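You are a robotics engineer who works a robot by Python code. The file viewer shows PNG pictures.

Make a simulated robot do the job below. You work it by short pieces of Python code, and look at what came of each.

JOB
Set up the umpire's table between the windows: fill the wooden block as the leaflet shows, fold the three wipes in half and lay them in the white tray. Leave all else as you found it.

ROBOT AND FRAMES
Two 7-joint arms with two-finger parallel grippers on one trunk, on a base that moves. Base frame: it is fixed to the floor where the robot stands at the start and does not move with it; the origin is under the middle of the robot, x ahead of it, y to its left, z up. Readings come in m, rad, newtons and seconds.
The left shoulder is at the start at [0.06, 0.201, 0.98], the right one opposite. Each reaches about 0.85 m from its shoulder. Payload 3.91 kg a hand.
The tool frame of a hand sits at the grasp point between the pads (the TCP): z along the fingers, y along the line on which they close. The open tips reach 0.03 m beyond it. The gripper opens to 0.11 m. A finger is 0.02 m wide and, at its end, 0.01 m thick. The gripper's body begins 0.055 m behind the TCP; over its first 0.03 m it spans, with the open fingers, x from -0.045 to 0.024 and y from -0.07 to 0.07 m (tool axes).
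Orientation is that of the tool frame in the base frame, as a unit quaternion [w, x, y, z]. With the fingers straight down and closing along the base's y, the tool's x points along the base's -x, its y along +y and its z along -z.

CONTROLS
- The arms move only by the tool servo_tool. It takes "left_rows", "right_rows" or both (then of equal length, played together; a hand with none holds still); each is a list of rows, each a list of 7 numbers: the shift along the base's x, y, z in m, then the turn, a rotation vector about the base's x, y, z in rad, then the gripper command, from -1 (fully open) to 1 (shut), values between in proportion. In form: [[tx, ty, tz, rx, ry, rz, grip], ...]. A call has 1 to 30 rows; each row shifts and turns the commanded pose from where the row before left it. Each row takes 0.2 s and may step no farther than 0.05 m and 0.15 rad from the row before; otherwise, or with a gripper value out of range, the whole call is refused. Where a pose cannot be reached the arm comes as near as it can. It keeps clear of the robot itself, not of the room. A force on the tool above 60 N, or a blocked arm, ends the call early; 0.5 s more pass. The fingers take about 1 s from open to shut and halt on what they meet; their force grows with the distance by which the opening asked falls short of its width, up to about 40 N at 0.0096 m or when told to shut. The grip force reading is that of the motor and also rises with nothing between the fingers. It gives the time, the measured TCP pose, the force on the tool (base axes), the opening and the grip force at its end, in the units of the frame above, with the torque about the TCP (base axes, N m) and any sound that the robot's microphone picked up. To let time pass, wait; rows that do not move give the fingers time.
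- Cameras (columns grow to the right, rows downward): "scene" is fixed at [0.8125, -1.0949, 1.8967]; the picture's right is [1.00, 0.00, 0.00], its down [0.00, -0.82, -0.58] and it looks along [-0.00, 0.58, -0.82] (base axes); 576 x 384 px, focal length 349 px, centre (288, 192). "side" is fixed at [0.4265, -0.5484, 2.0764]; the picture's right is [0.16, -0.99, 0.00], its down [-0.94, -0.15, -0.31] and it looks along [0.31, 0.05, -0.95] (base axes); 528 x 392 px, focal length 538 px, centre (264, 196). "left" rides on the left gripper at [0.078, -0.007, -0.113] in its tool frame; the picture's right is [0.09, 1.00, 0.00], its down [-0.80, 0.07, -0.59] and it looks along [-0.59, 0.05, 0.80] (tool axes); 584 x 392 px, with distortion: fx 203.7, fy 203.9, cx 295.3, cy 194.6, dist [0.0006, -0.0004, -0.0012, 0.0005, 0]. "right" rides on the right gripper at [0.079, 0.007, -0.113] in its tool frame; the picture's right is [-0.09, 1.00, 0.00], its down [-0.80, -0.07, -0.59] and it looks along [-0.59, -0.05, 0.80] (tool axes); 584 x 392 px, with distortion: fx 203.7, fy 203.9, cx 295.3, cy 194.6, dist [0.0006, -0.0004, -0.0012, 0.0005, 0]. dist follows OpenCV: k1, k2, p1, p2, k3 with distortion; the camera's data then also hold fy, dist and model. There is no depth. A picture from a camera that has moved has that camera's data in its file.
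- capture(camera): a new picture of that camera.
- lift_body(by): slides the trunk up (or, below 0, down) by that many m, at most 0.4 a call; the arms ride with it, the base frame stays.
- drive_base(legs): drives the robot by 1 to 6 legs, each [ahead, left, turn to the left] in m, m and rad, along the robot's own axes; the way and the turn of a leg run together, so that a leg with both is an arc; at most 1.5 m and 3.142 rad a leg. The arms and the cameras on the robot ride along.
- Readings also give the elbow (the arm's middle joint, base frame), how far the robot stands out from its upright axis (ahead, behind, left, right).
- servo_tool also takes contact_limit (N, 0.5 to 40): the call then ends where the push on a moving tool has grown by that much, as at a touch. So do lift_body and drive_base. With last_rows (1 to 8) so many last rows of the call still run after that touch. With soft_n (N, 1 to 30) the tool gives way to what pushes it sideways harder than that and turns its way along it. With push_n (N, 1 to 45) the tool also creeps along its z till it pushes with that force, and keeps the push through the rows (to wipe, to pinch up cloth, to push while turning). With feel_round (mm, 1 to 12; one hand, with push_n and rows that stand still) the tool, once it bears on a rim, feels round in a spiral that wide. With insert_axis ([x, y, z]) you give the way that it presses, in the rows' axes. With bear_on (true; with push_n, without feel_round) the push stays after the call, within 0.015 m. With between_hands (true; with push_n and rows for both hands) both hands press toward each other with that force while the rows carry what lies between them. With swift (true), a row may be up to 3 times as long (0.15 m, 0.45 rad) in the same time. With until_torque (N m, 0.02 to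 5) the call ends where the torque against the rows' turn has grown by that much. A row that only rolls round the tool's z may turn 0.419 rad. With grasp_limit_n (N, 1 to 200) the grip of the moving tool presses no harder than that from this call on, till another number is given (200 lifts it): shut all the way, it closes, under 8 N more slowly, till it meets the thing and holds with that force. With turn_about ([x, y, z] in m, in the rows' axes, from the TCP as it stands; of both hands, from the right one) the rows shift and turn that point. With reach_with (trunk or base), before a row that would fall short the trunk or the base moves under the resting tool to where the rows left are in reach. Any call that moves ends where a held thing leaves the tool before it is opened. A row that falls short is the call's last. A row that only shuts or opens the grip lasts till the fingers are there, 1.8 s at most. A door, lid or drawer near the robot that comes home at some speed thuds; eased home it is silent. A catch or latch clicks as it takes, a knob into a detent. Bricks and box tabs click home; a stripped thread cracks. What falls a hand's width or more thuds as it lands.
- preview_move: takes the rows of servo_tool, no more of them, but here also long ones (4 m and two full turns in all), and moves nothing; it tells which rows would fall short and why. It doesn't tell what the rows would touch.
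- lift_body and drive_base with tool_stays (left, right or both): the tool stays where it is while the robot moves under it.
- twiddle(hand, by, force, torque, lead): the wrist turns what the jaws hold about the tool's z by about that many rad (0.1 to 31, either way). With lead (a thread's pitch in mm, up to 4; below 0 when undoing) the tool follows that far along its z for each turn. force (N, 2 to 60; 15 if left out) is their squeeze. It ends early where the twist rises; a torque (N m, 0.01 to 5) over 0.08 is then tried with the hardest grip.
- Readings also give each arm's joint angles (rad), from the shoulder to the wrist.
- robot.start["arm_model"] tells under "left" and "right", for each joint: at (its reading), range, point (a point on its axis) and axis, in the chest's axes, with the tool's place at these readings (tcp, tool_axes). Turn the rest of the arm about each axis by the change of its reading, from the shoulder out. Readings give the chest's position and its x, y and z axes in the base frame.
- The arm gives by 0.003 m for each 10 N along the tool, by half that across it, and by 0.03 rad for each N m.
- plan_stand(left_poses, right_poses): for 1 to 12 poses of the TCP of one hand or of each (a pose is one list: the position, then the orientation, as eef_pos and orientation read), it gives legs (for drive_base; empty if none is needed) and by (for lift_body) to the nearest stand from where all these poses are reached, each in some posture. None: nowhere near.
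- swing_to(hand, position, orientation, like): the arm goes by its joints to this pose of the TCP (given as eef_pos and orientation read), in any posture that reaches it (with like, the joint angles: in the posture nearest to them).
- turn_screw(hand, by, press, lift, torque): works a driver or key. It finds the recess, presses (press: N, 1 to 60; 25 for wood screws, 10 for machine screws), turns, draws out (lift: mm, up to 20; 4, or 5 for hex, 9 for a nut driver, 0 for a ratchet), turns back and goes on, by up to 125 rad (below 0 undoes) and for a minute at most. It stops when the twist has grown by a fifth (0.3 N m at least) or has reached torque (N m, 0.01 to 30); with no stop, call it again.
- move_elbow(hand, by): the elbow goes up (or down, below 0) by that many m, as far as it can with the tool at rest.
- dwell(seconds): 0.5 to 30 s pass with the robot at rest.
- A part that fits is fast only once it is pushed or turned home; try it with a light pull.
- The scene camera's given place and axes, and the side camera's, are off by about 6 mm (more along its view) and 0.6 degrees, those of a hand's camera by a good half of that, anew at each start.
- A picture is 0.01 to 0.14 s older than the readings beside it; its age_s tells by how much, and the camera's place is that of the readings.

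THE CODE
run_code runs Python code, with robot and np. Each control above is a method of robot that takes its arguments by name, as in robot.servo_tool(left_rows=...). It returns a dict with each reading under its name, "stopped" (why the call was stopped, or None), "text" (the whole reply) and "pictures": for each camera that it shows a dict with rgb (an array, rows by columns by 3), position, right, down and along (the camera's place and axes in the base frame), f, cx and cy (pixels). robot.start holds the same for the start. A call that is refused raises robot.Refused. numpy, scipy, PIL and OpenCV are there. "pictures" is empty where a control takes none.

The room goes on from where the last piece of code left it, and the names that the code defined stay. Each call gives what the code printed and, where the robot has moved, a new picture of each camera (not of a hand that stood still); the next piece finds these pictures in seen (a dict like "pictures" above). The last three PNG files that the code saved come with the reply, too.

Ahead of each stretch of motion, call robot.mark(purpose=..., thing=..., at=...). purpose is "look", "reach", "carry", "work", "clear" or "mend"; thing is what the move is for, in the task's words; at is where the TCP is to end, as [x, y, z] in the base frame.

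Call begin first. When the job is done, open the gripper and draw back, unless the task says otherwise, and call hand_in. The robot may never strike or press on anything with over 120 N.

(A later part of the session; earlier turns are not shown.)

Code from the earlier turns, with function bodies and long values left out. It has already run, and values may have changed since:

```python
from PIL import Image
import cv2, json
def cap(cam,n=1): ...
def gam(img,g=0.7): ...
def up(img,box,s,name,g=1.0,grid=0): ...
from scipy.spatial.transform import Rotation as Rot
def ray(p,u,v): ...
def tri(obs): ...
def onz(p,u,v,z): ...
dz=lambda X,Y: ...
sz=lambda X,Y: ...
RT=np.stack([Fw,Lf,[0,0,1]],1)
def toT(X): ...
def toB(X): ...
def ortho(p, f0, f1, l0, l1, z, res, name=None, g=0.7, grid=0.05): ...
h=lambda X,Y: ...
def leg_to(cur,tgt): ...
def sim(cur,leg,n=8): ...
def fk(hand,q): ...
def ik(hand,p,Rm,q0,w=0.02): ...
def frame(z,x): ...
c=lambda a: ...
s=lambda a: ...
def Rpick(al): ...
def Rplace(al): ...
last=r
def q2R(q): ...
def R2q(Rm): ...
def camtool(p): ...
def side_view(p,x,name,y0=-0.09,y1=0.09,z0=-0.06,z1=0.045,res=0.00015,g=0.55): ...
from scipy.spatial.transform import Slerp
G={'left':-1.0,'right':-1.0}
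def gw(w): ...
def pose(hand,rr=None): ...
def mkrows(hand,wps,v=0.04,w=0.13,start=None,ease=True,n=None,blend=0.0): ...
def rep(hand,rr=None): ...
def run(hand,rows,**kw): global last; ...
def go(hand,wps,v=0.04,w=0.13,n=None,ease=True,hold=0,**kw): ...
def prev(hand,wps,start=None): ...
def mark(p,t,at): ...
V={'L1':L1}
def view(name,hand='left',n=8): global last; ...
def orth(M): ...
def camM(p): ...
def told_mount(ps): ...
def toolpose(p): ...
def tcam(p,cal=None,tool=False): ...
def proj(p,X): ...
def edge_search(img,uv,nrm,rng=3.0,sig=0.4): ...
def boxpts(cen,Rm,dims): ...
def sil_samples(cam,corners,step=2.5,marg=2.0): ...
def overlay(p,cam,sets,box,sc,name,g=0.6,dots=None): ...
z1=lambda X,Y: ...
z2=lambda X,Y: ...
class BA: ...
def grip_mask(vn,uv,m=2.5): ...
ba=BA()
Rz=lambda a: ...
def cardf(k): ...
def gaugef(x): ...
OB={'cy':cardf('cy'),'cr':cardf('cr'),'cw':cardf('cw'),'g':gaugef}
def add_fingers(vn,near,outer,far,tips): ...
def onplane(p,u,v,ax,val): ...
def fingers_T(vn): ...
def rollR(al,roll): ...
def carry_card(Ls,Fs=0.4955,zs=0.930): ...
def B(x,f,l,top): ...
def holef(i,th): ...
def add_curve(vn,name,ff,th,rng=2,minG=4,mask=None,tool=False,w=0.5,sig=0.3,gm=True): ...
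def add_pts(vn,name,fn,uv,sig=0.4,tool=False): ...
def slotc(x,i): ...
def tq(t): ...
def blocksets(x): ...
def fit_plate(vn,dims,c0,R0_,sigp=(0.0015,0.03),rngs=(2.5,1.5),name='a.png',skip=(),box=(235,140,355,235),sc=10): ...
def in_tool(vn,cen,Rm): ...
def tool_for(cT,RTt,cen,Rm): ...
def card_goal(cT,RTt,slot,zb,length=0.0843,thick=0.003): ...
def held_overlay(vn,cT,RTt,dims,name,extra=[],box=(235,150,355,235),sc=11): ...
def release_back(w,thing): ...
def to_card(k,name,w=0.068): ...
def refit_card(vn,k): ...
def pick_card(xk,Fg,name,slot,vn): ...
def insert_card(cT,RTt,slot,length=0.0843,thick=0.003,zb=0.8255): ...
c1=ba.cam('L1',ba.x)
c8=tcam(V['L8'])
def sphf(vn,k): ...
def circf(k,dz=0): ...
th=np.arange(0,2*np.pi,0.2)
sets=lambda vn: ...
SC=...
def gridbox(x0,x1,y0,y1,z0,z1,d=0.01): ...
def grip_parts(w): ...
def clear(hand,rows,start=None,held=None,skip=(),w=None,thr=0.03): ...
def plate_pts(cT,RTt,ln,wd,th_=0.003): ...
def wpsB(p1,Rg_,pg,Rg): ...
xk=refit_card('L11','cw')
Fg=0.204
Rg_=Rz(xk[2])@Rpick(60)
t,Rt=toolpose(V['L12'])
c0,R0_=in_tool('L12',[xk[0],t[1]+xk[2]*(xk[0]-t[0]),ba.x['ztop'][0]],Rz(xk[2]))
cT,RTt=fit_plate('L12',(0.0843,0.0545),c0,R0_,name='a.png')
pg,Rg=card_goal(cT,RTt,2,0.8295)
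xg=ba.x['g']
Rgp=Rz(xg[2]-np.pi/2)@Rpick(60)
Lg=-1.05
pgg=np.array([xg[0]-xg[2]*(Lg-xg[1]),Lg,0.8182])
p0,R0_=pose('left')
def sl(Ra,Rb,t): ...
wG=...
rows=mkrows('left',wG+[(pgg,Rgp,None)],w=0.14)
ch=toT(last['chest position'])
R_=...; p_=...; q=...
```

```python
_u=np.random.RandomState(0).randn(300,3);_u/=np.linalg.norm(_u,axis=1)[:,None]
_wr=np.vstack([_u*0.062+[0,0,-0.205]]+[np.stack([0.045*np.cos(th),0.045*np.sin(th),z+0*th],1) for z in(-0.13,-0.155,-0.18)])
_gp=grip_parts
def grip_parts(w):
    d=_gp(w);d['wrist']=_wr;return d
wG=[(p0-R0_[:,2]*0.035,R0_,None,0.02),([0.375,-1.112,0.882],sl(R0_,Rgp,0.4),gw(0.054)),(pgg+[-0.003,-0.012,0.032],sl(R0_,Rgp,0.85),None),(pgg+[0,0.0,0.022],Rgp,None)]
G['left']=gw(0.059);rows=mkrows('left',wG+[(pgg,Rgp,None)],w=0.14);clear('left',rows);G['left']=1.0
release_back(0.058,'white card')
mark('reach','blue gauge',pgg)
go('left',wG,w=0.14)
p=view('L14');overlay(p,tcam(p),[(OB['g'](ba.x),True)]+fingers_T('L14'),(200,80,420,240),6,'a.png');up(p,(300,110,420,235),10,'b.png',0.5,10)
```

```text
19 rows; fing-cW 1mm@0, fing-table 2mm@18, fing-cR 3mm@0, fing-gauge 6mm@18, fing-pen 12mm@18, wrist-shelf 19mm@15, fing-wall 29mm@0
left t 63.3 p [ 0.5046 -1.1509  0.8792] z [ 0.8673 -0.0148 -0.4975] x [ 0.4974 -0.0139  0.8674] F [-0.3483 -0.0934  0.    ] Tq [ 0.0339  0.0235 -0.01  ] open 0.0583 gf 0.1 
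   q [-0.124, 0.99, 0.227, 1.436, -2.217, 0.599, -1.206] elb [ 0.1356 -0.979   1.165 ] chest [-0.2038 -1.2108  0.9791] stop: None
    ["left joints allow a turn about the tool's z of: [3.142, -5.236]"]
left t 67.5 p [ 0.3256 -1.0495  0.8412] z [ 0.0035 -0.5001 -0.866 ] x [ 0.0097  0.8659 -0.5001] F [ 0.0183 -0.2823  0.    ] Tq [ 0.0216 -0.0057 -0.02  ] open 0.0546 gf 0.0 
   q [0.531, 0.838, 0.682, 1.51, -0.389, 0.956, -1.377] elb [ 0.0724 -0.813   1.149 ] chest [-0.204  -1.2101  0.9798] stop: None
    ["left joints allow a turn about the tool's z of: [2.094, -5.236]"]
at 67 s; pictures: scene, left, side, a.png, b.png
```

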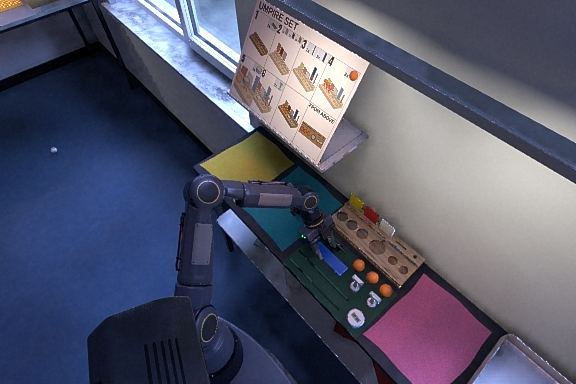

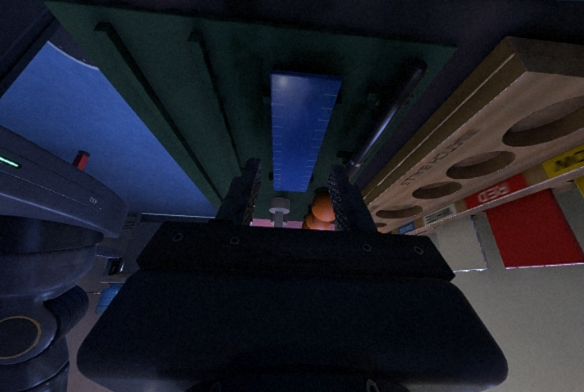

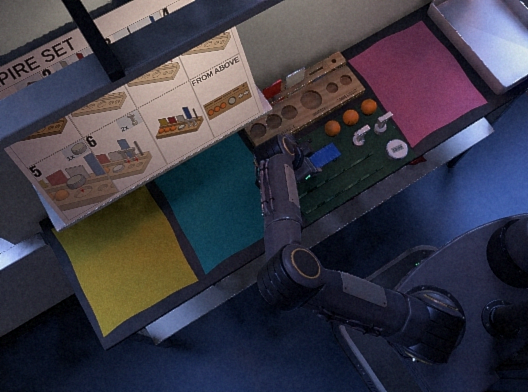

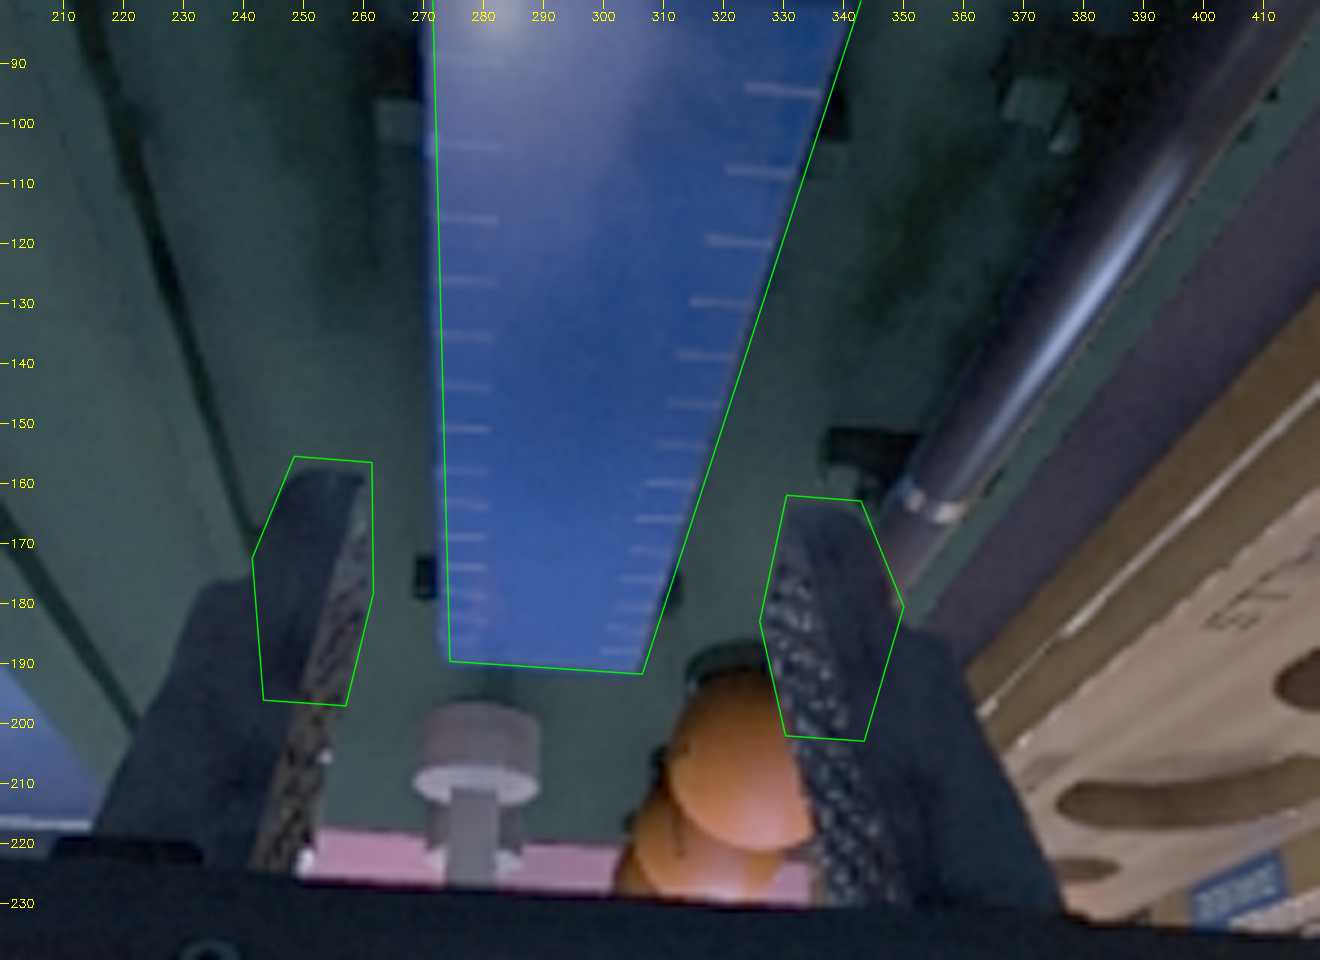

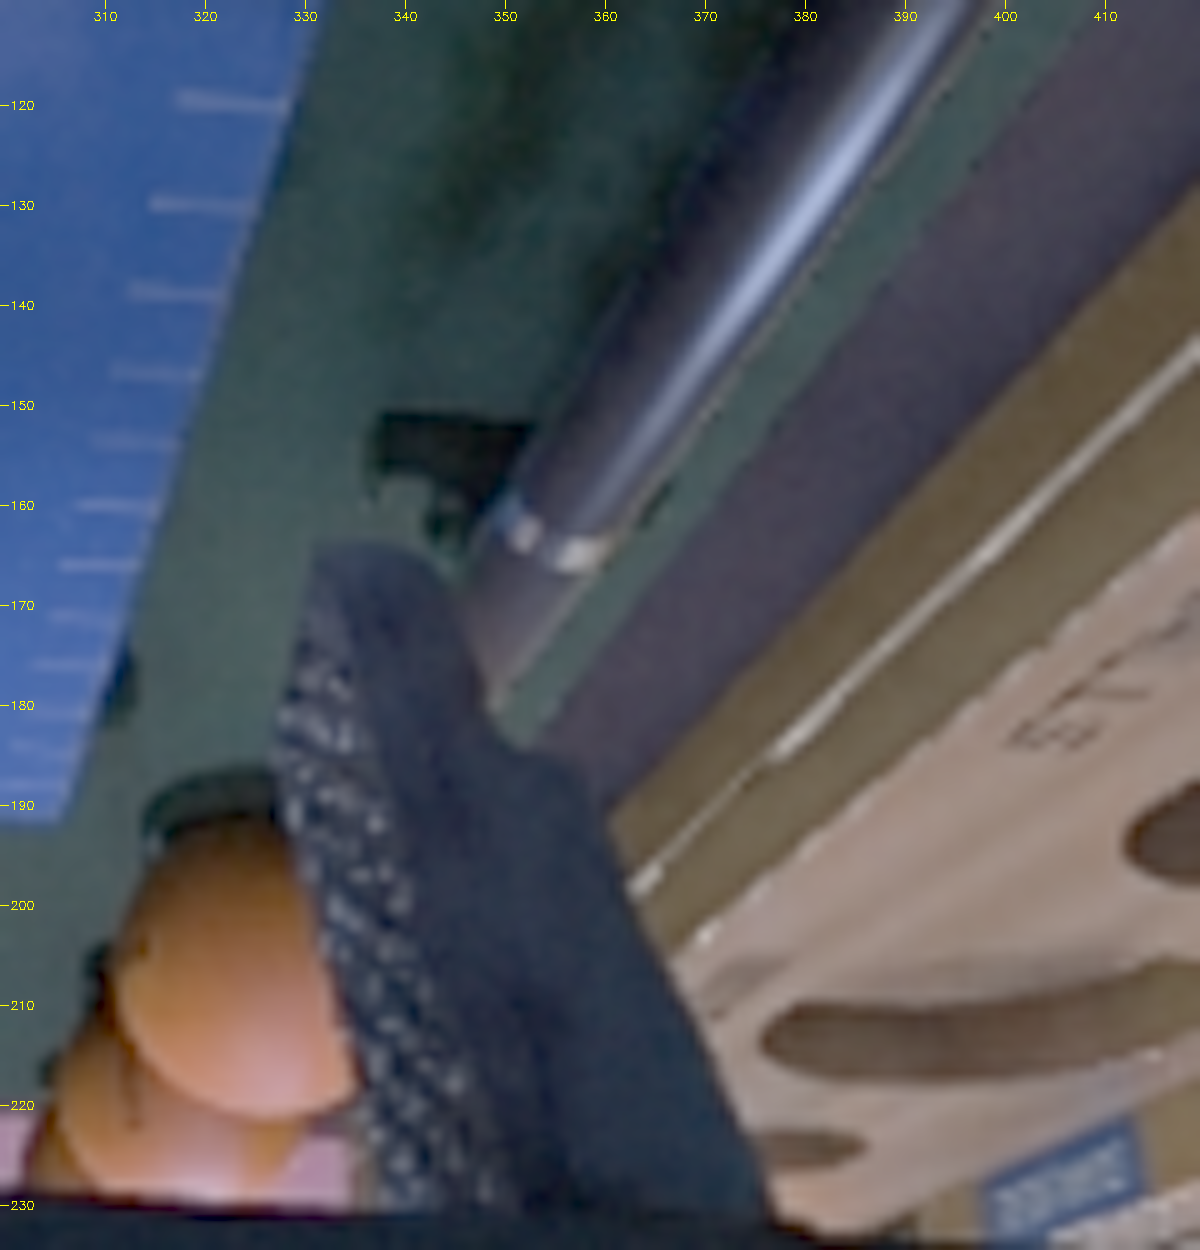

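```python
ba.par('dv_L14',np.zeros(6),[0.0007]*3+[0.002]*3)
for rg in(3,1.5):
    ba.add_sil('L14','g',OB['g'],rg);ba.solve(free=['dv_L14'],verbose=False)
print(ba.x['dv_L14'])
b2=BA();b2.x={kk:v.copy() for kk,v in ba.x.items()};b2.x['dv_L14']*=0;b2.par('g',ba.x['g'],[0.002,0.002,0.02,0.001])
for rg in(3,1.5): b2.add_sil('L14','g',OB['g'],rg);b2.solve(free=['g'],verbose=False)
xg=b2.x['g'];print(xg)
up(V['L14'],(330,45,450,195),8,'a.png',0.45,10)
up(V['L11'],(325,210,420,235),14,'b.png',0.5,10)
up(V['L8'],(260,205,355,230),14,'c.png',0.5,10)
```

```text
[ 0.0009 -0.0009 -0.0001  0.0008 -0.0006  0.0034]
[ 0.3249 -1.0706 -0.0178  0.7958]
at 67 s; pictures: a.png, b.png, c.png
```

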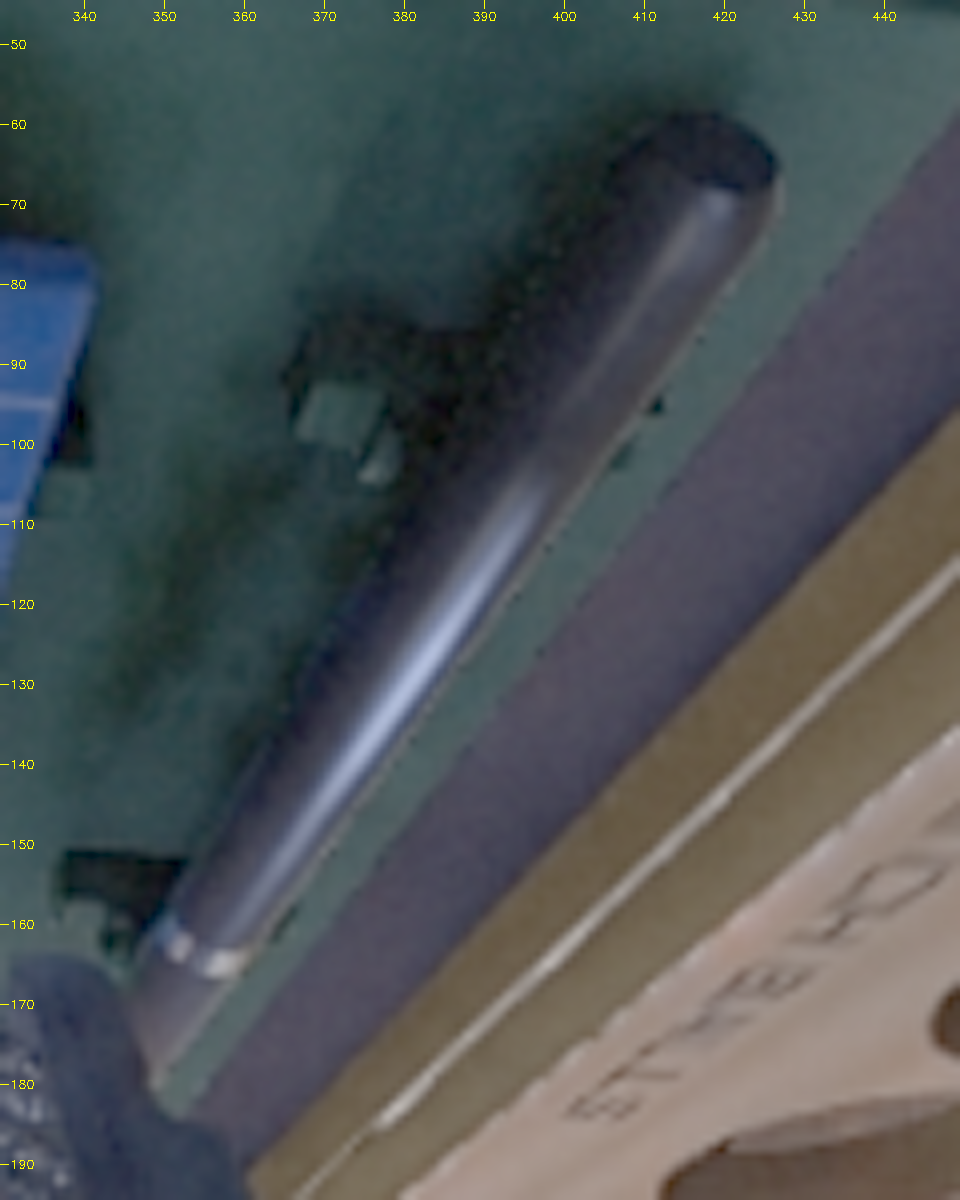

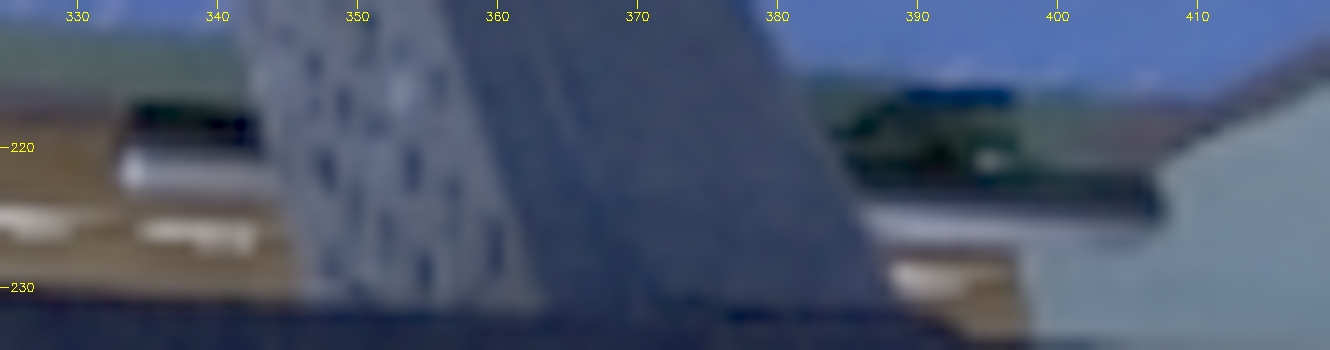

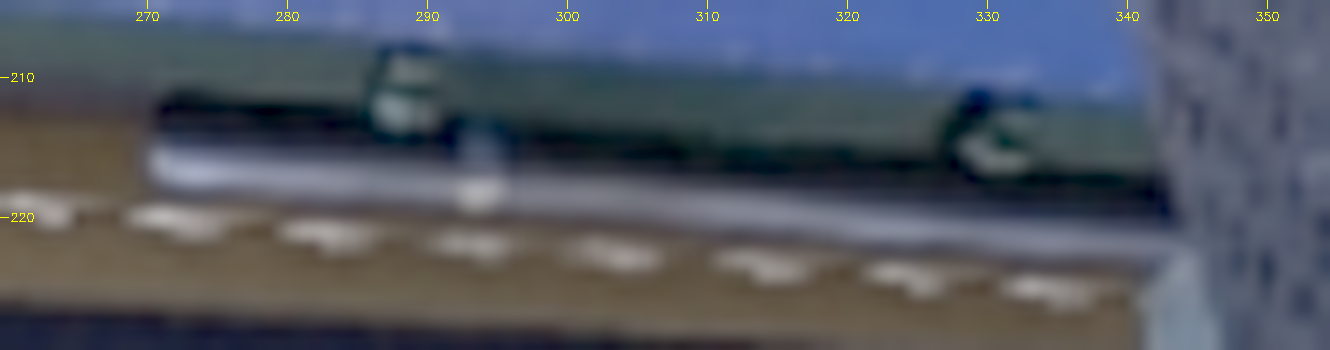

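```python
Rgp=Rz(xg[2]-np.pi/2)@Rpick(60);Lg=-1.049;pgg=np.array([xg[0]-xg[2]*(Lg-xg[1]),Lg,0.8182])
go('left',[(pgg,Rgp,gw(0.047))],v=0.006)
run('left',[[0,0,0,0,0,0,1.0]],grasp_limit_n=20)
view('L15',n=6);t,Rt=toolpose(V['L15'])
c0,R0_=in_tool('L15',[t[0]-xg[2]*(xg[1]-t[1]),xg[1],xg[3]],Rz(xg[2]-np.pi/2))
cT,RTt=fit_plate('L15',(0.152,0.0395),c0,R0_,name='a.png',box=(240,60,370,235),sc=7)
pg,Rg=card_goal(cT,RTt,3,0.8305,0.152,0.003);print(pg)
p1,R1_=pose('left')
wC=[(p1+[0,0,0.02],R1_,None,0.012),([0.325,-1.055,0.862],sl(R1_,Rg,0.08),None),([0.335,-1.075,0.91],sl(R1_,Rg,0.35),None),([0.39,-1.125,0.96],sl(R1_,Rg,0.65),None),(pg+[-0.03,0.005,0.025],Rg,None),(pg,Rg,None,0.012)]
rows=mkrows('left',wC,w=0.14);clear('left',rows,held=plate_pts(cT,RTt,0.152,0.0395),w=0.0395,skip=('gauge',));print(robot.preview_move(left_rows=rows)['text'])
```

```text
left t 68.8 p [ 0.3254 -1.0484  0.8173] z [-0.0085 -0.5003 -0.8658] x [ 0.013   0.8657 -0.5003] F [-0.0477 -0.3574  0.1   ] Tq [ 0.0225 -0.0198 -0.01  ] open 0.0476 gf 0.0 
   q [0.536, 0.883, 0.663, 1.506, -0.407, 0.929, -1.398] elb [ 0.0808 -0.8111  1.136 ] chest [-0.2039 -1.2101  0.9797] stop: None
    ["left joints allow a turn about the tool's z of: [1.92, -5.236]"]
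left t 69.8 p [ 0.3256 -1.0489  0.8178] z [-0.0085 -0.5003 -0.8658] x [ 0.013   0.8657 -0.5003] F [-0.462  -0.5259  0.5   ] Tq [ 0.031  -0.0405  0.03  ] open 0.0391 gf 17.9 
   q [0.532, 0.885, 0.661, 1.504, -0.407, 0.932, -1.396] elb [ 0.0815 -0.8117  1.136 ] chest [-0.204  -1.2101  0.9797] stop: None
    ["left joints allow a turn about the tool's z of: [1.92, -5.236]"]
fit [-0.0012 -0.0003  0.0008 -0.0024  0.0008 -0.0024]
[ 0.5047 -1.2189  0.9296]
21 rows; wrist-shelf 3mm@4, fing-table 5mm@0, held-ledge 7mm@20, held-b1 10mm@0, held-table 11mm@0, fing-pen 19mm@0, held-cW 20mm@19, held-block 22mm@20, held-T1 26mm@7, fing-wall 26mm@20, fing-cW 28mm@20, held-pen 30mm@0
every row is in reach
at 70 s; pictures: scene, left, side, a.png
```

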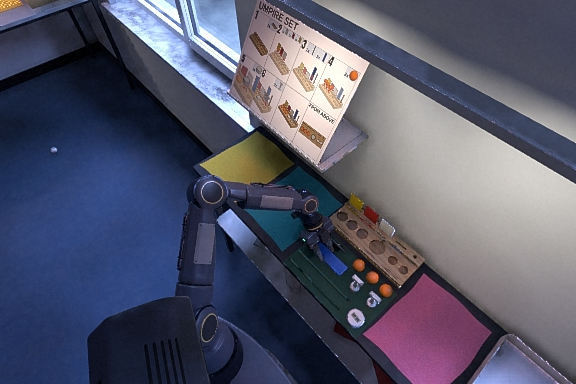

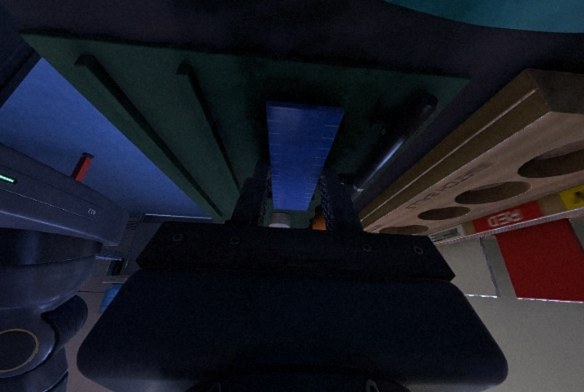

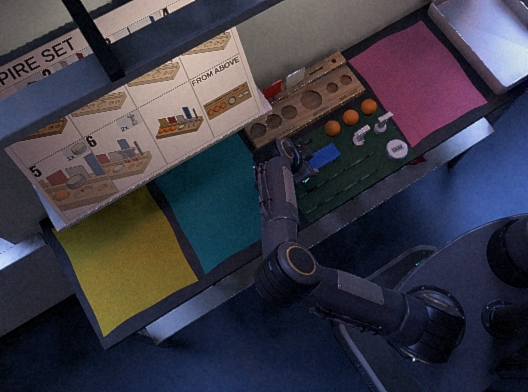

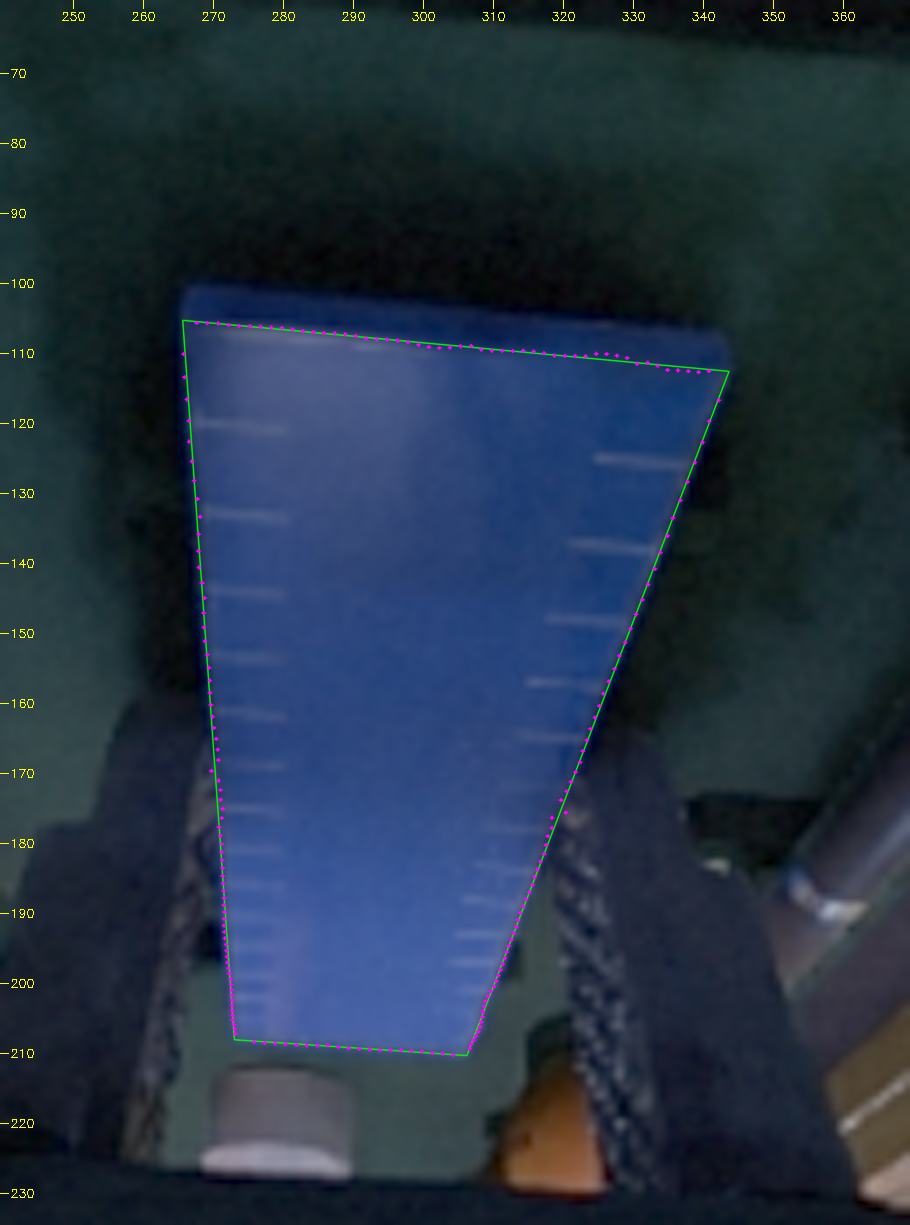

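```python
wC=[(p1+[-0.004,0,0.018],R1_,None,0.012),([0.298,-1.055,0.858],sl(R1_,Rg,0.1),None),([0.305,-1.08,0.912],sl(R1_,Rg,0.37),None),([0.375,-1.13,0.962],sl(R1_,Rg,0.66),None),(pg+[-0.03,0.005,0.025],Rg,None),(pg,Rg,None,0.012)]
rows=mkrows('left',wC,w=0.14);clear('left',rows,held=plate_pts(cT,RTt,0.152,0.0395),w=0.0395,skip=('gauge',))
mark('carry','blue gauge',pg-[0,0,0.035])
run('left',rows)
view('L16');held_overlay('L16',cT,RTt,(0.152,0.0395),'b.png',box=(215,95,375,235),sc=8);up(V['L16'],(235,170,355,235),12,'c.png',0.6,10)
```

```text
21 rows; fing-table 5mm@0, held-ledge 7mm@20, held-table 11mm@0, held-b1 11mm@0, held-T1 14mm@9, fing-pen 20mm@0, held-cW 20mm@19, held-block 22mm@20, fing-wall 26mm@20, wrist-shelf 27mm@3, fing-cW 28mm@20
left t 74.6 p [ 0.5046 -1.2192  0.9289] z [ 0.8669 -0.0008 -0.4984] x [ 0.4984 -0.0074  0.8669] F [-0.396  -0.4508 -0.2   ] Tq [0.0612 0.0394 0.03  ] open 0.0391 gf 17.7 
   q [-0.232, 1.019, 0.332, 1.306, -1.962, 0.728, -1.457] elb [ 0.1349 -1.0116  1.169 ] chest [-0.2038 -1.2109  0.9798] stop: None
    ["left joints allow a turn about the tool's z of: [1.571, -5.236]"]
lower corners [[ 0.5267 -1.2385  0.8297]
 [ 0.527  -1.199   0.8299]]
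at 75 s; pictures: scene, left, side, b.png, c.png
```

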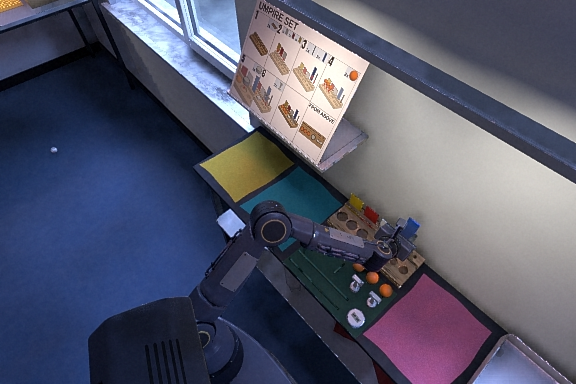

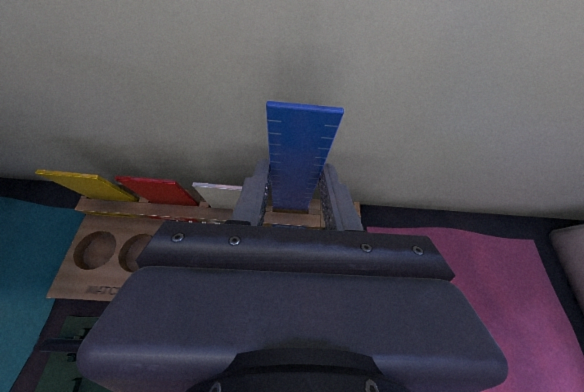

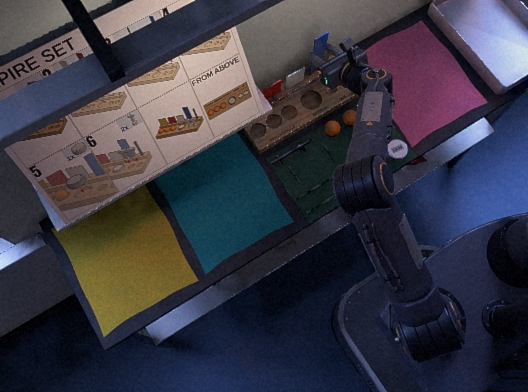

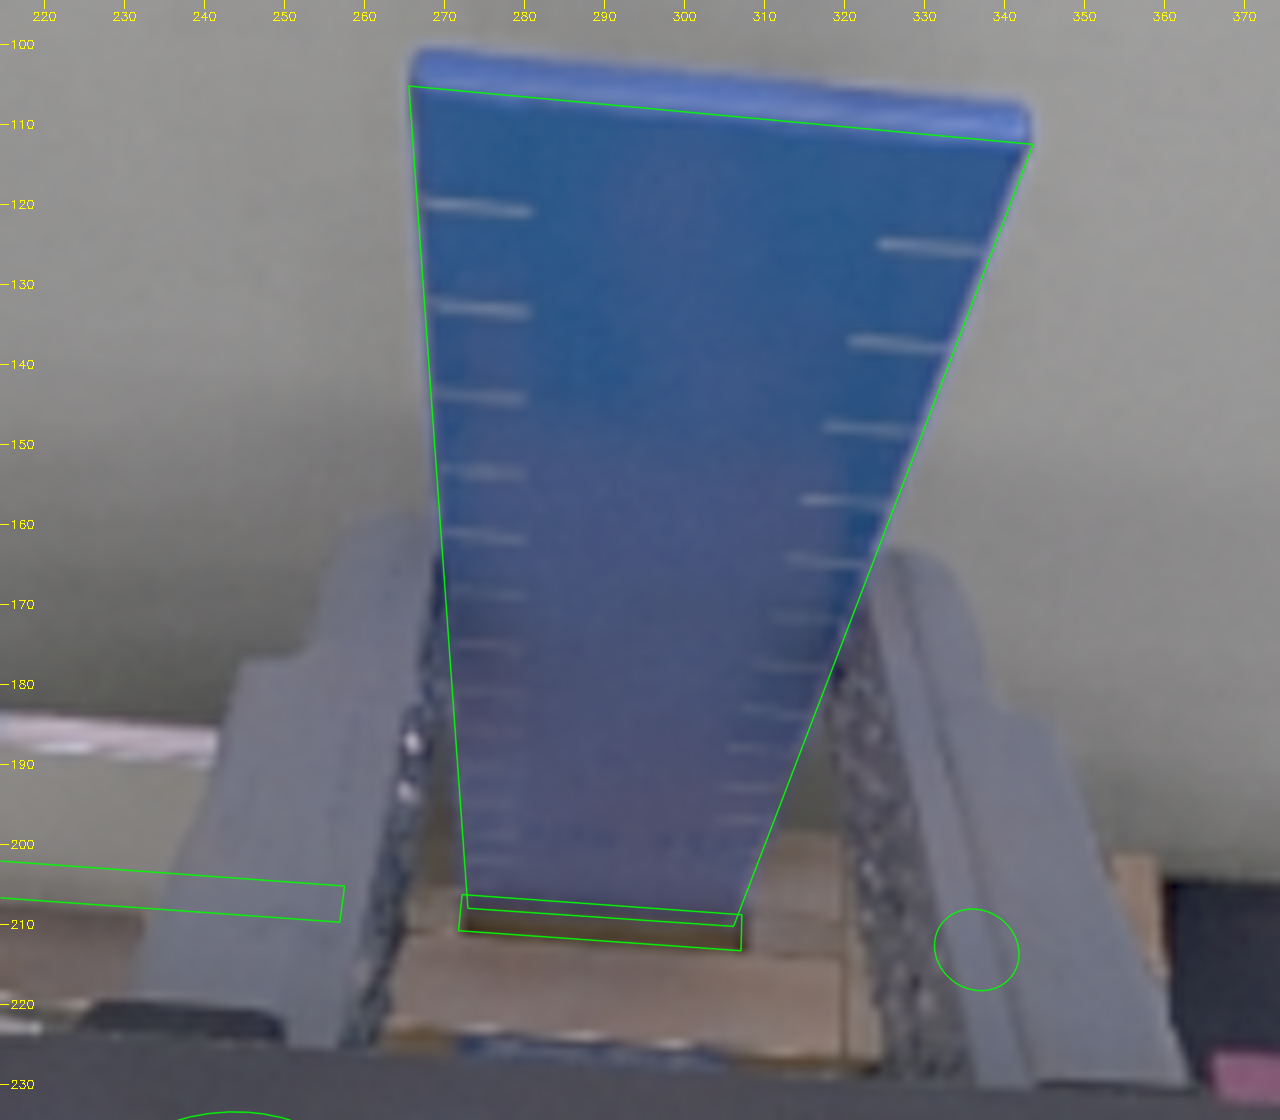

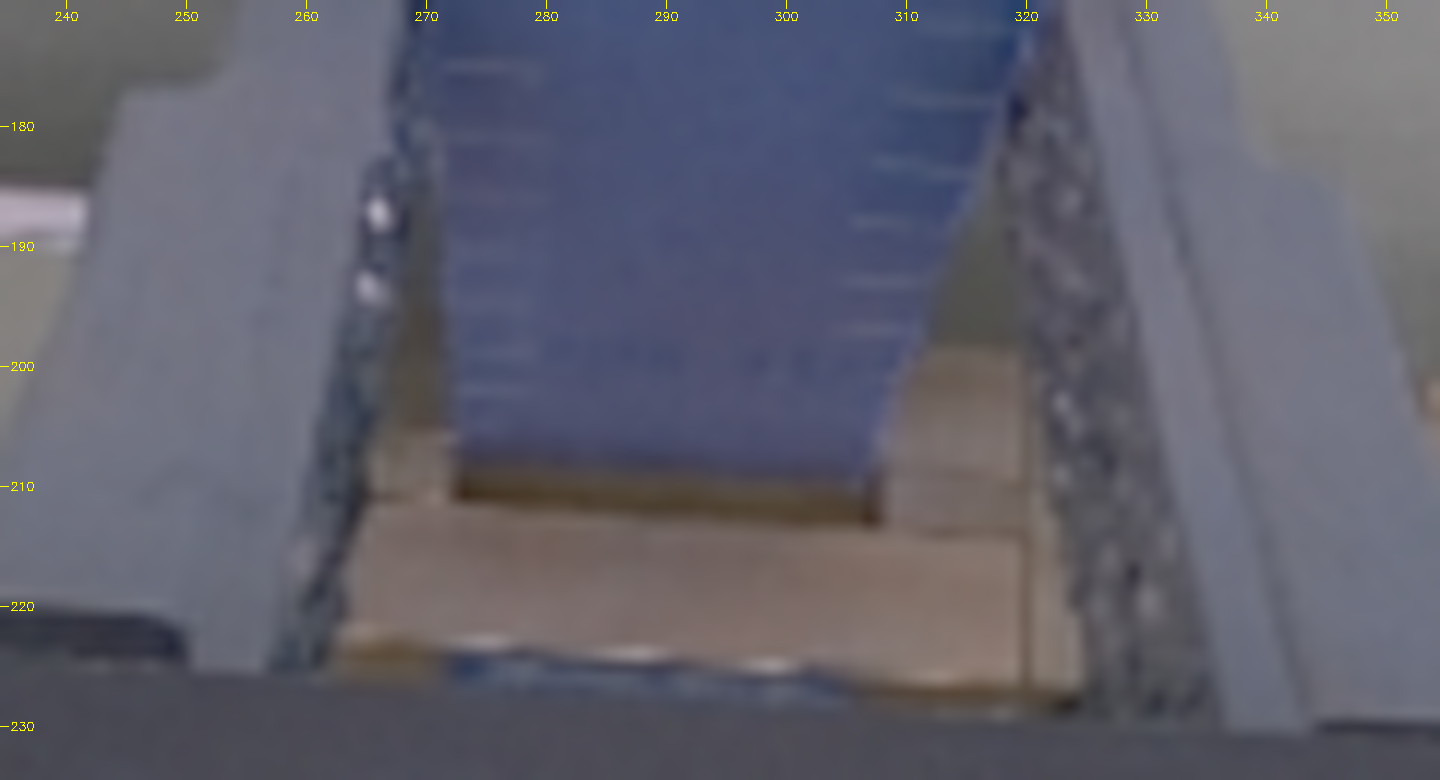

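```python
ba.x['sl'][5]-=0.0007
insert_card(cT,RTt,3,0.152,0.003)
D2=cap('side',24);S2=cap('scene',24)
a=[cv2.resize(D2['f32'][y0:y1,x0:x1],(500,int(500*(y1-y0)/(x1-x0))),interpolation=cv2.INTER_CUBIC) for x0,y0,x1,y1 in[(126,135,151,160),(183,100,208,125),(116,10,141,35)]]
Image.fromarray(gam(np.hstack(a),0.8)).save('a.png')
a=[cv2.resize(S2['f32'][y0:y1,x0:x1],(500,int(500*(y1-y0)/(x1-x0))),interpolation=cv2.INTER_CUBIC) for x0,y0,x1,y1 in[(302,40,324,62),(303,68,325,90),(332,88,354,110)]]
Image.fromarray(gam(np.hstack(a),1.2)).save('b.png')
```

```text
[ 0.5047 -1.2196  0.9246] [ 0.5046 -1.2192  0.9289]
left t 77.4 p [ 0.5049 -1.2198  0.894 ] z [ 0.8648 -0.0114 -0.5021] x [ 0.502  -0.0072  0.8648] F [-0.1411 -0.0091  0.6   ] Tq [0.0706 0.0046 0.    ] open 0.0391 gf 17.7 
   q [-0.222, 1.072, 0.305, 1.314, -2.049, 0.707, -1.36] elb [ 0.1444 -1.016   1.154 ] chest [-0.2038 -1.2109  0.9797] stop: stopped in row 12 (left hand): the force on the tool changed by as much as was asked; the commanded pose now lies on the row's line, as far along as the tool got
    ["left joints allow a turn about the tool's z of: [3.316, -5.061]", "stopped in row 12 (left hand): the force on the tool changed by as much as was asked; the commanded pose now lies on the row's line, as far along as the tool got"]
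bottom [ 0.5268 -1.2201  0.7948]
at 77 s; pictures: scene, left, side, a.png, b.png
```

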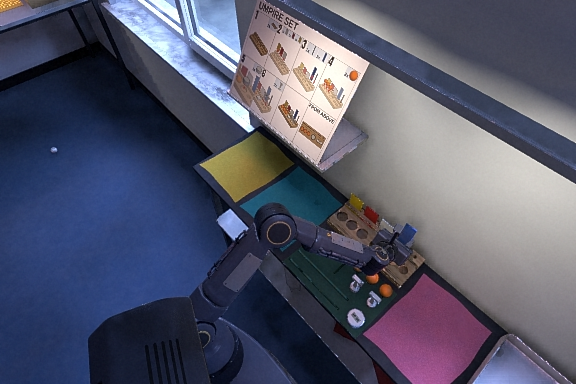

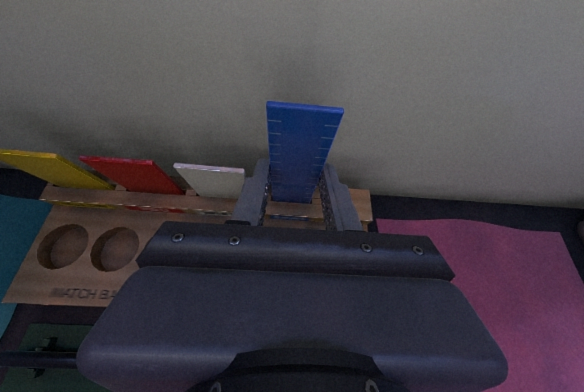

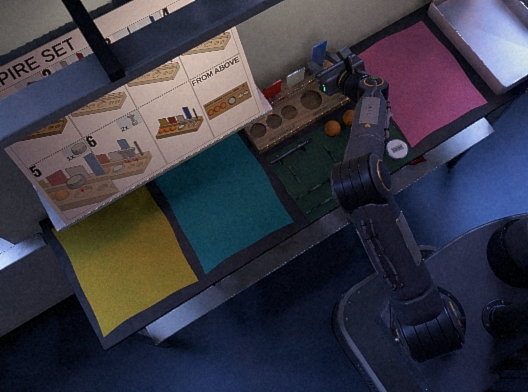

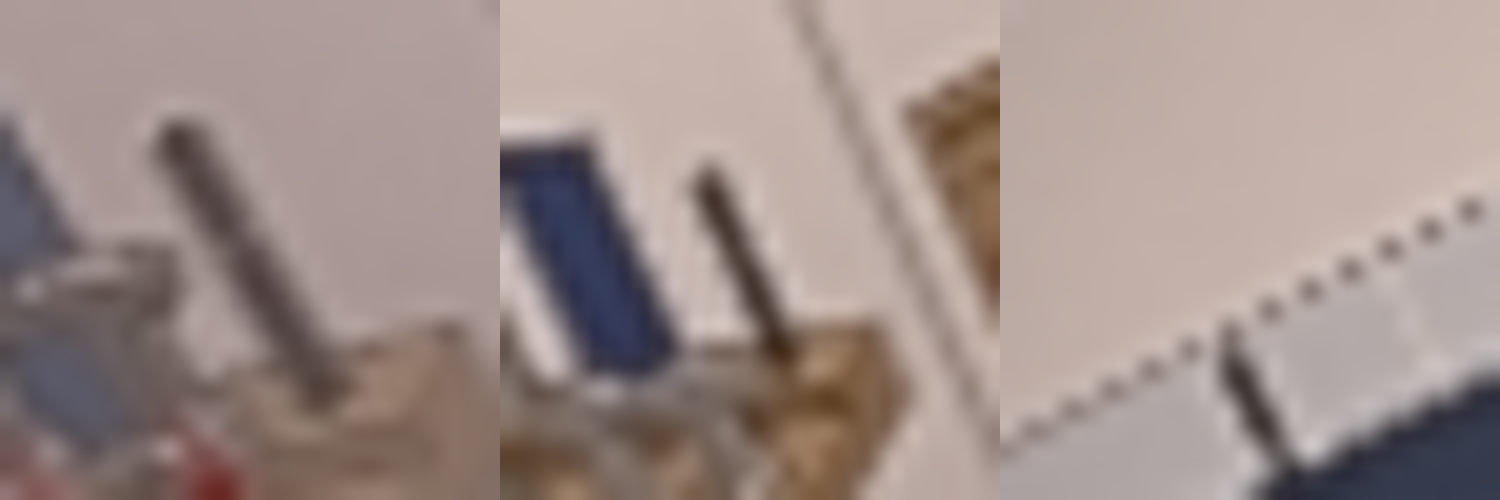

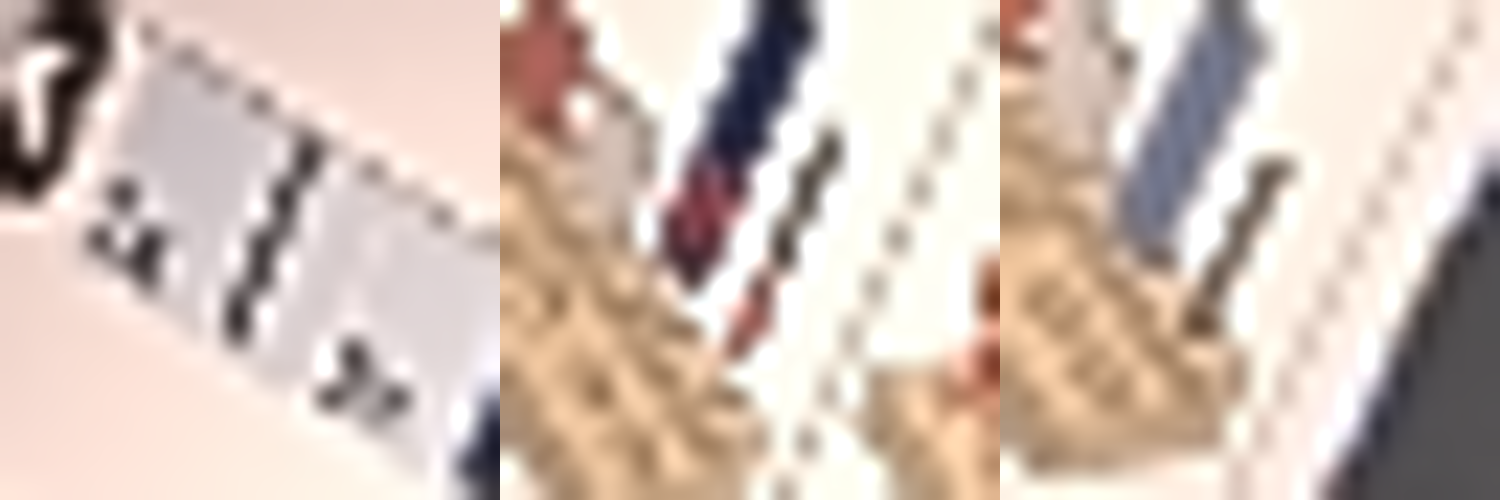

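```python
SC['gaugeU']=(0.524,0.537,-1.24,-1.2,0.8,0.947);SC.pop('gauge')
c14=tcam(V['L14'])
print('left end',tri([(c1,418.0,176.2),(ba.cam('L14',ba.x),417,63.7),(tcam(V['L11']),407.7,224.5)]))
print('right end',tri([(c1,342.3,170.2),(c8,270.3,215.3),(tcam(V['L11']),333,220.3)]))
ba.par('pen',[0.379,-0.985,0.797,0.378,-1.11,0.797,0.005],[0.003,0.003,0.003,0.003,0.003,0.003,0.001])
ba.par('dv_L15',ba.x['dv_L14'],[0.0004]*3+[0.001]*3);ba.par('dv_L11',np.zeros(6),[0.0005]*3+[0.0015]*3)
def cyl_side(camf,A_,B_,R_,sg,t):
    d=(B_-A_)/np.linalg.norm(B_-A_);w_=camf-A_;w_=w_-d*(w_@d);D=np.linalg.norm(w_);w_/=D;n=np.cross(d,w_)
    return A_+(B_-A_)*np.asarray(t)[:,None]+R_*(w_*R_/D+sg*n*np.sqrt(1-(R_/D)**2))
def penside(vn,sg): return lambda t:(lambda x:cyl_side(ba.cam(vn,x)['position'],x['pen'][:3],x['pen'][3:6],x['pen'][6],sg,t))
def pencirc(x,e): return x['pen'][3*e:3*e+3]+x['pen'][6]*np.stack([np.cos(th),0*th,np.sin(th)],1)
add_pts('L1','pe',lambda x:x['pen'][:6].reshape(2,3),[(418.0,176.2),(342.3,170.2)],0.6)
add_pts('L14','pe',lambda x:x['pen'][:3],[(417,63.7)],0.7)
add_pts('L11','pe',lambda x:x['pen'][:6].reshape(2,3),[(407.7,224.5),(333,220.3)],0.7)
add_pts('L8','pe',lambda x:x['pen'][3:6],[(270.3,215.3)],0.7)
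ba.solve(free=['pen'],verbose=False)
tt=np.linspace(0.03,0.97,30)
for rg in(2,1.5):
    dots={}
    for vn in('L1','L14','L8'):
        dots[vn]=[]
        for sg in(-1,1): dots[vn]+=add_curve(vn,'pen%d'%sg,penside(vn,sg),tt,rg,minG=3,w=0.3)
    ba.solve(free=['pen'],verbose=False)
print(ba.x['pen'],ba.sd['pen'])
def pensets(vn): return [(np.vstack([pencirc(ba.x,0),pencirc(ba.x,1)]),True)]
overlay(V['L14'],ba.cam('L14',ba.x),pensets('L14'),(330,45,450,195),7,'a.png',0.45,dots['L14'])
overlay(V['L1'],c1,pensets('L1'),(330,150,430,195),12,'b.png',0.5,dots['L1'])
print('supports',onz(c1,361,163,0.793),onz(c1,403,166.5,0.793),'ring',onplane(c8,293.7,216,0,0.379))
```

```text
left end (array([ 0.3798, -0.9823,  0.7988]), [np.float64(0.0006426926123969312), np.float64(0.0005322815931545256), np.float64(0.0007762824220184876)])
right end (array([ 0.3795, -1.1071,  0.799 ]), [np.float64(0.0002387994014359327), np.float64(0.0007462076904264169), np.float64(0.0007453669984853093)])
[ 0.3798 -0.9828  0.7989  0.38   -1.107   0.7979  0.0056] [0.0004 0.0004 0.0006 0.0006 0.0007 0.0008 0.0002]
supports [ 0.3673 -1.0785  0.793 ] [ 0.368  -1.0094  0.793 ] ring [ 0.379  -1.0688  0.7977]
at 77 s; pictures: a.png, b.png
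```

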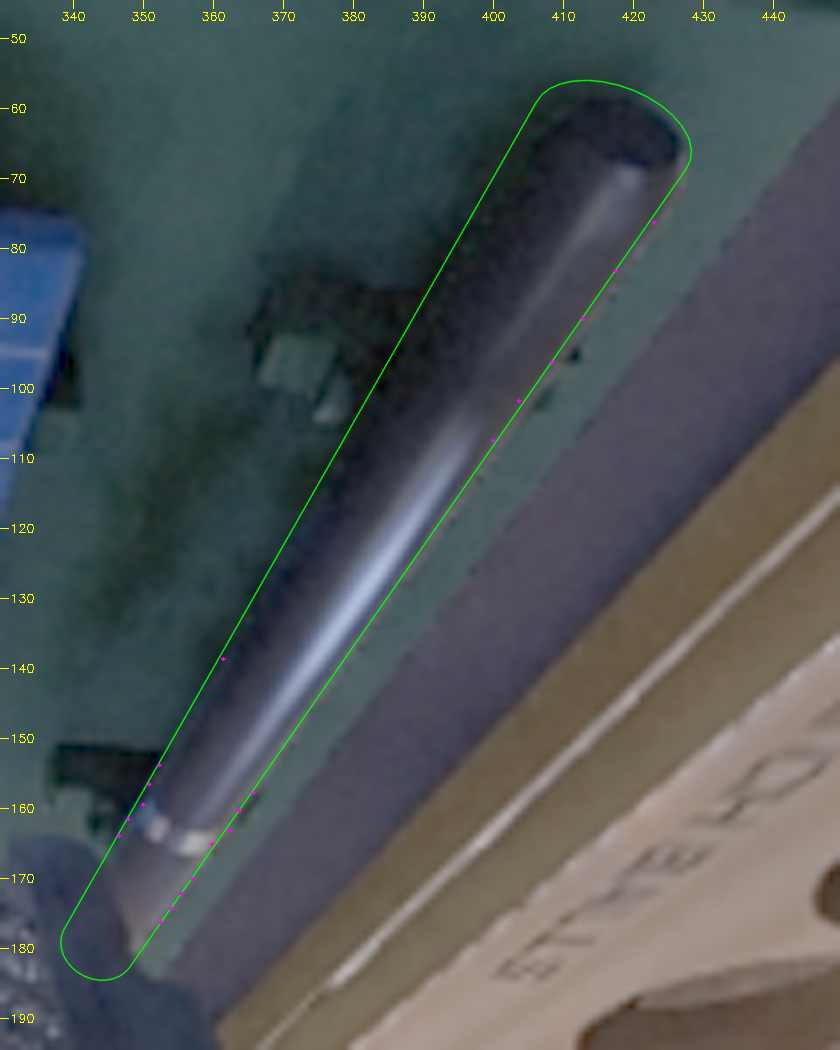

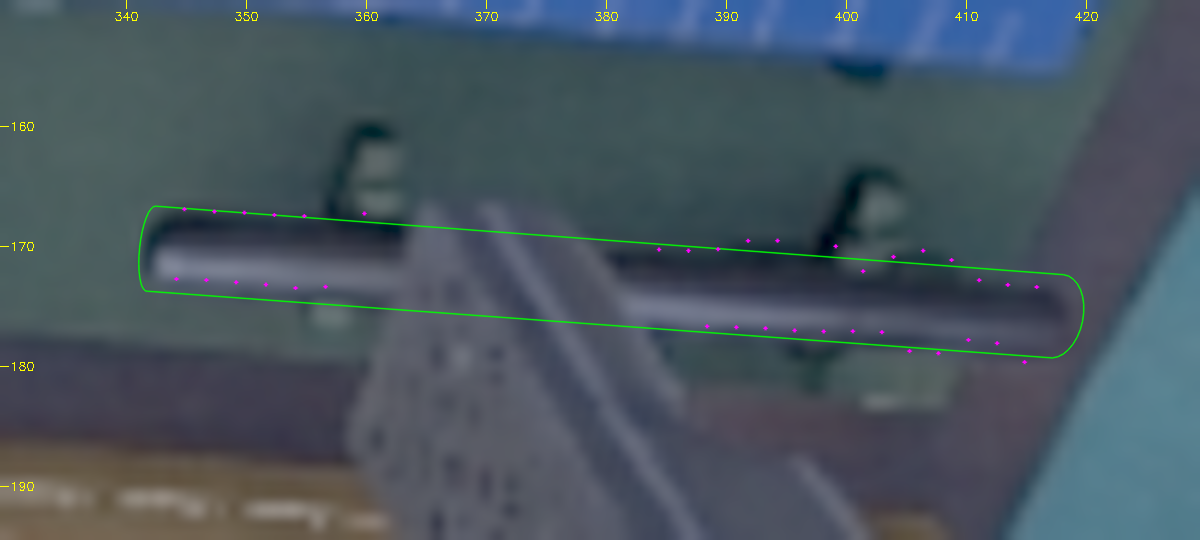

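```python
Rpp=Rz(np.pi/2)@Rpick(62);ppg=np.array([0.380,-1.064,0.8192])
p0,R0_=pose('left')
wP=[(p0-R0_[:,2]*0.035,R0_,None,0.02),([0.425,-1.15,0.915],sl(R0_,Rpp,0.35),gw(0.04)),(ppg+[0.005,-0.015,0.06],sl(R0_,Rpp,0.85),gw(0.028)),(ppg+[0,-0.008,0.022],Rpp,None)]
G['left']=gw(0.046);rows=mkrows('left',wP+[(ppg,Rpp,None)],w=0.14);clear('left',rows);print(robot.preview_move(left_rows=rows)['text']);G['left']=1.0
def simq(hand,rows,every=3):
    q=np.array(last[hand+'_joint angles']);ch=toT(last['chest position']);Rc=RT.T@np.array(last['chest axes']).T;p_,R_=pose(hand)
    for i,r_ in enumerate(rows):
        p_=p_+toT(r_[:3]);R_=Rot.from_rotvec(toT(r_[3:6])).as_matrix()@R_
        q,e=ik(hand,Rc.T@(p_-ch),Rc.T@R_,q);pts=fk(hand,q)[2]
        if i%every==0 or i==len(rows)-1: print(i,q.round(2),(Rc@pts[3]+ch).round(3),(Rc@pts[5]+ch).round(3),round(e,3))
simq('left',rows)
```

```text
19 rows; fing-gaugeU 3mm@0, fing-table 3mm@18, fing-pen 6mm@18, fing-cW 9mm@0, fing-block 12mm@18, cam-T1 23mm@18, fing-wall 30mm@0
left hand would fall short: row 11, 12, 13, 14, 15, 16, 17, 18 (row 11: joint 7 at its end (1 is at the shoulder); short by 0.009 m and 0.105 rad; another posture of the arm reaches the last pose; with reach_with the robot looks for a place from which the rows are in reach)
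0 [-0.23  1.05  0.31  1.34 -2.05  0.72 -1.35] [ 0.142 -1.015  1.159] [ 0.32  -1.217  1.002] 0.0
3 [-0.19  0.91  0.33  1.48 -1.83  0.66 -1.69] [ 0.118 -0.985  1.192] [ 0.297 -1.188  1.038] 0.0
6 [-0.04  0.84  0.49  1.48 -1.39  0.74 -2.48] [ 0.106 -0.941  1.196] [ 0.305 -1.149  1.075] 0.0
9 [ 0.13  0.92  0.76  1.39 -1.3   1.09 -3.  ] [ 0.123 -0.908  1.16 ] [ 0.327 -1.133  1.091] 0.001
12 [ 0.23  1.05  1.    1.48 -1.57  1.42 -3.  ] [ 0.142 -0.89   1.114] [ 0.305 -1.152  1.069] 0.515
15 [ 0.13  1.    0.78  1.6  -1.57  1.44 -3.  ] [ 0.139 -0.914  1.138] [ 0.275 -1.171  1.025] 1.038
18 [-0.17  0.97  0.21  1.72 -1.57  1.09 -3.  ] [ 0.13  -0.987  1.176] [ 0.25  -1.163  0.948] 1.255
at 77 s; pictures: scene, side
```

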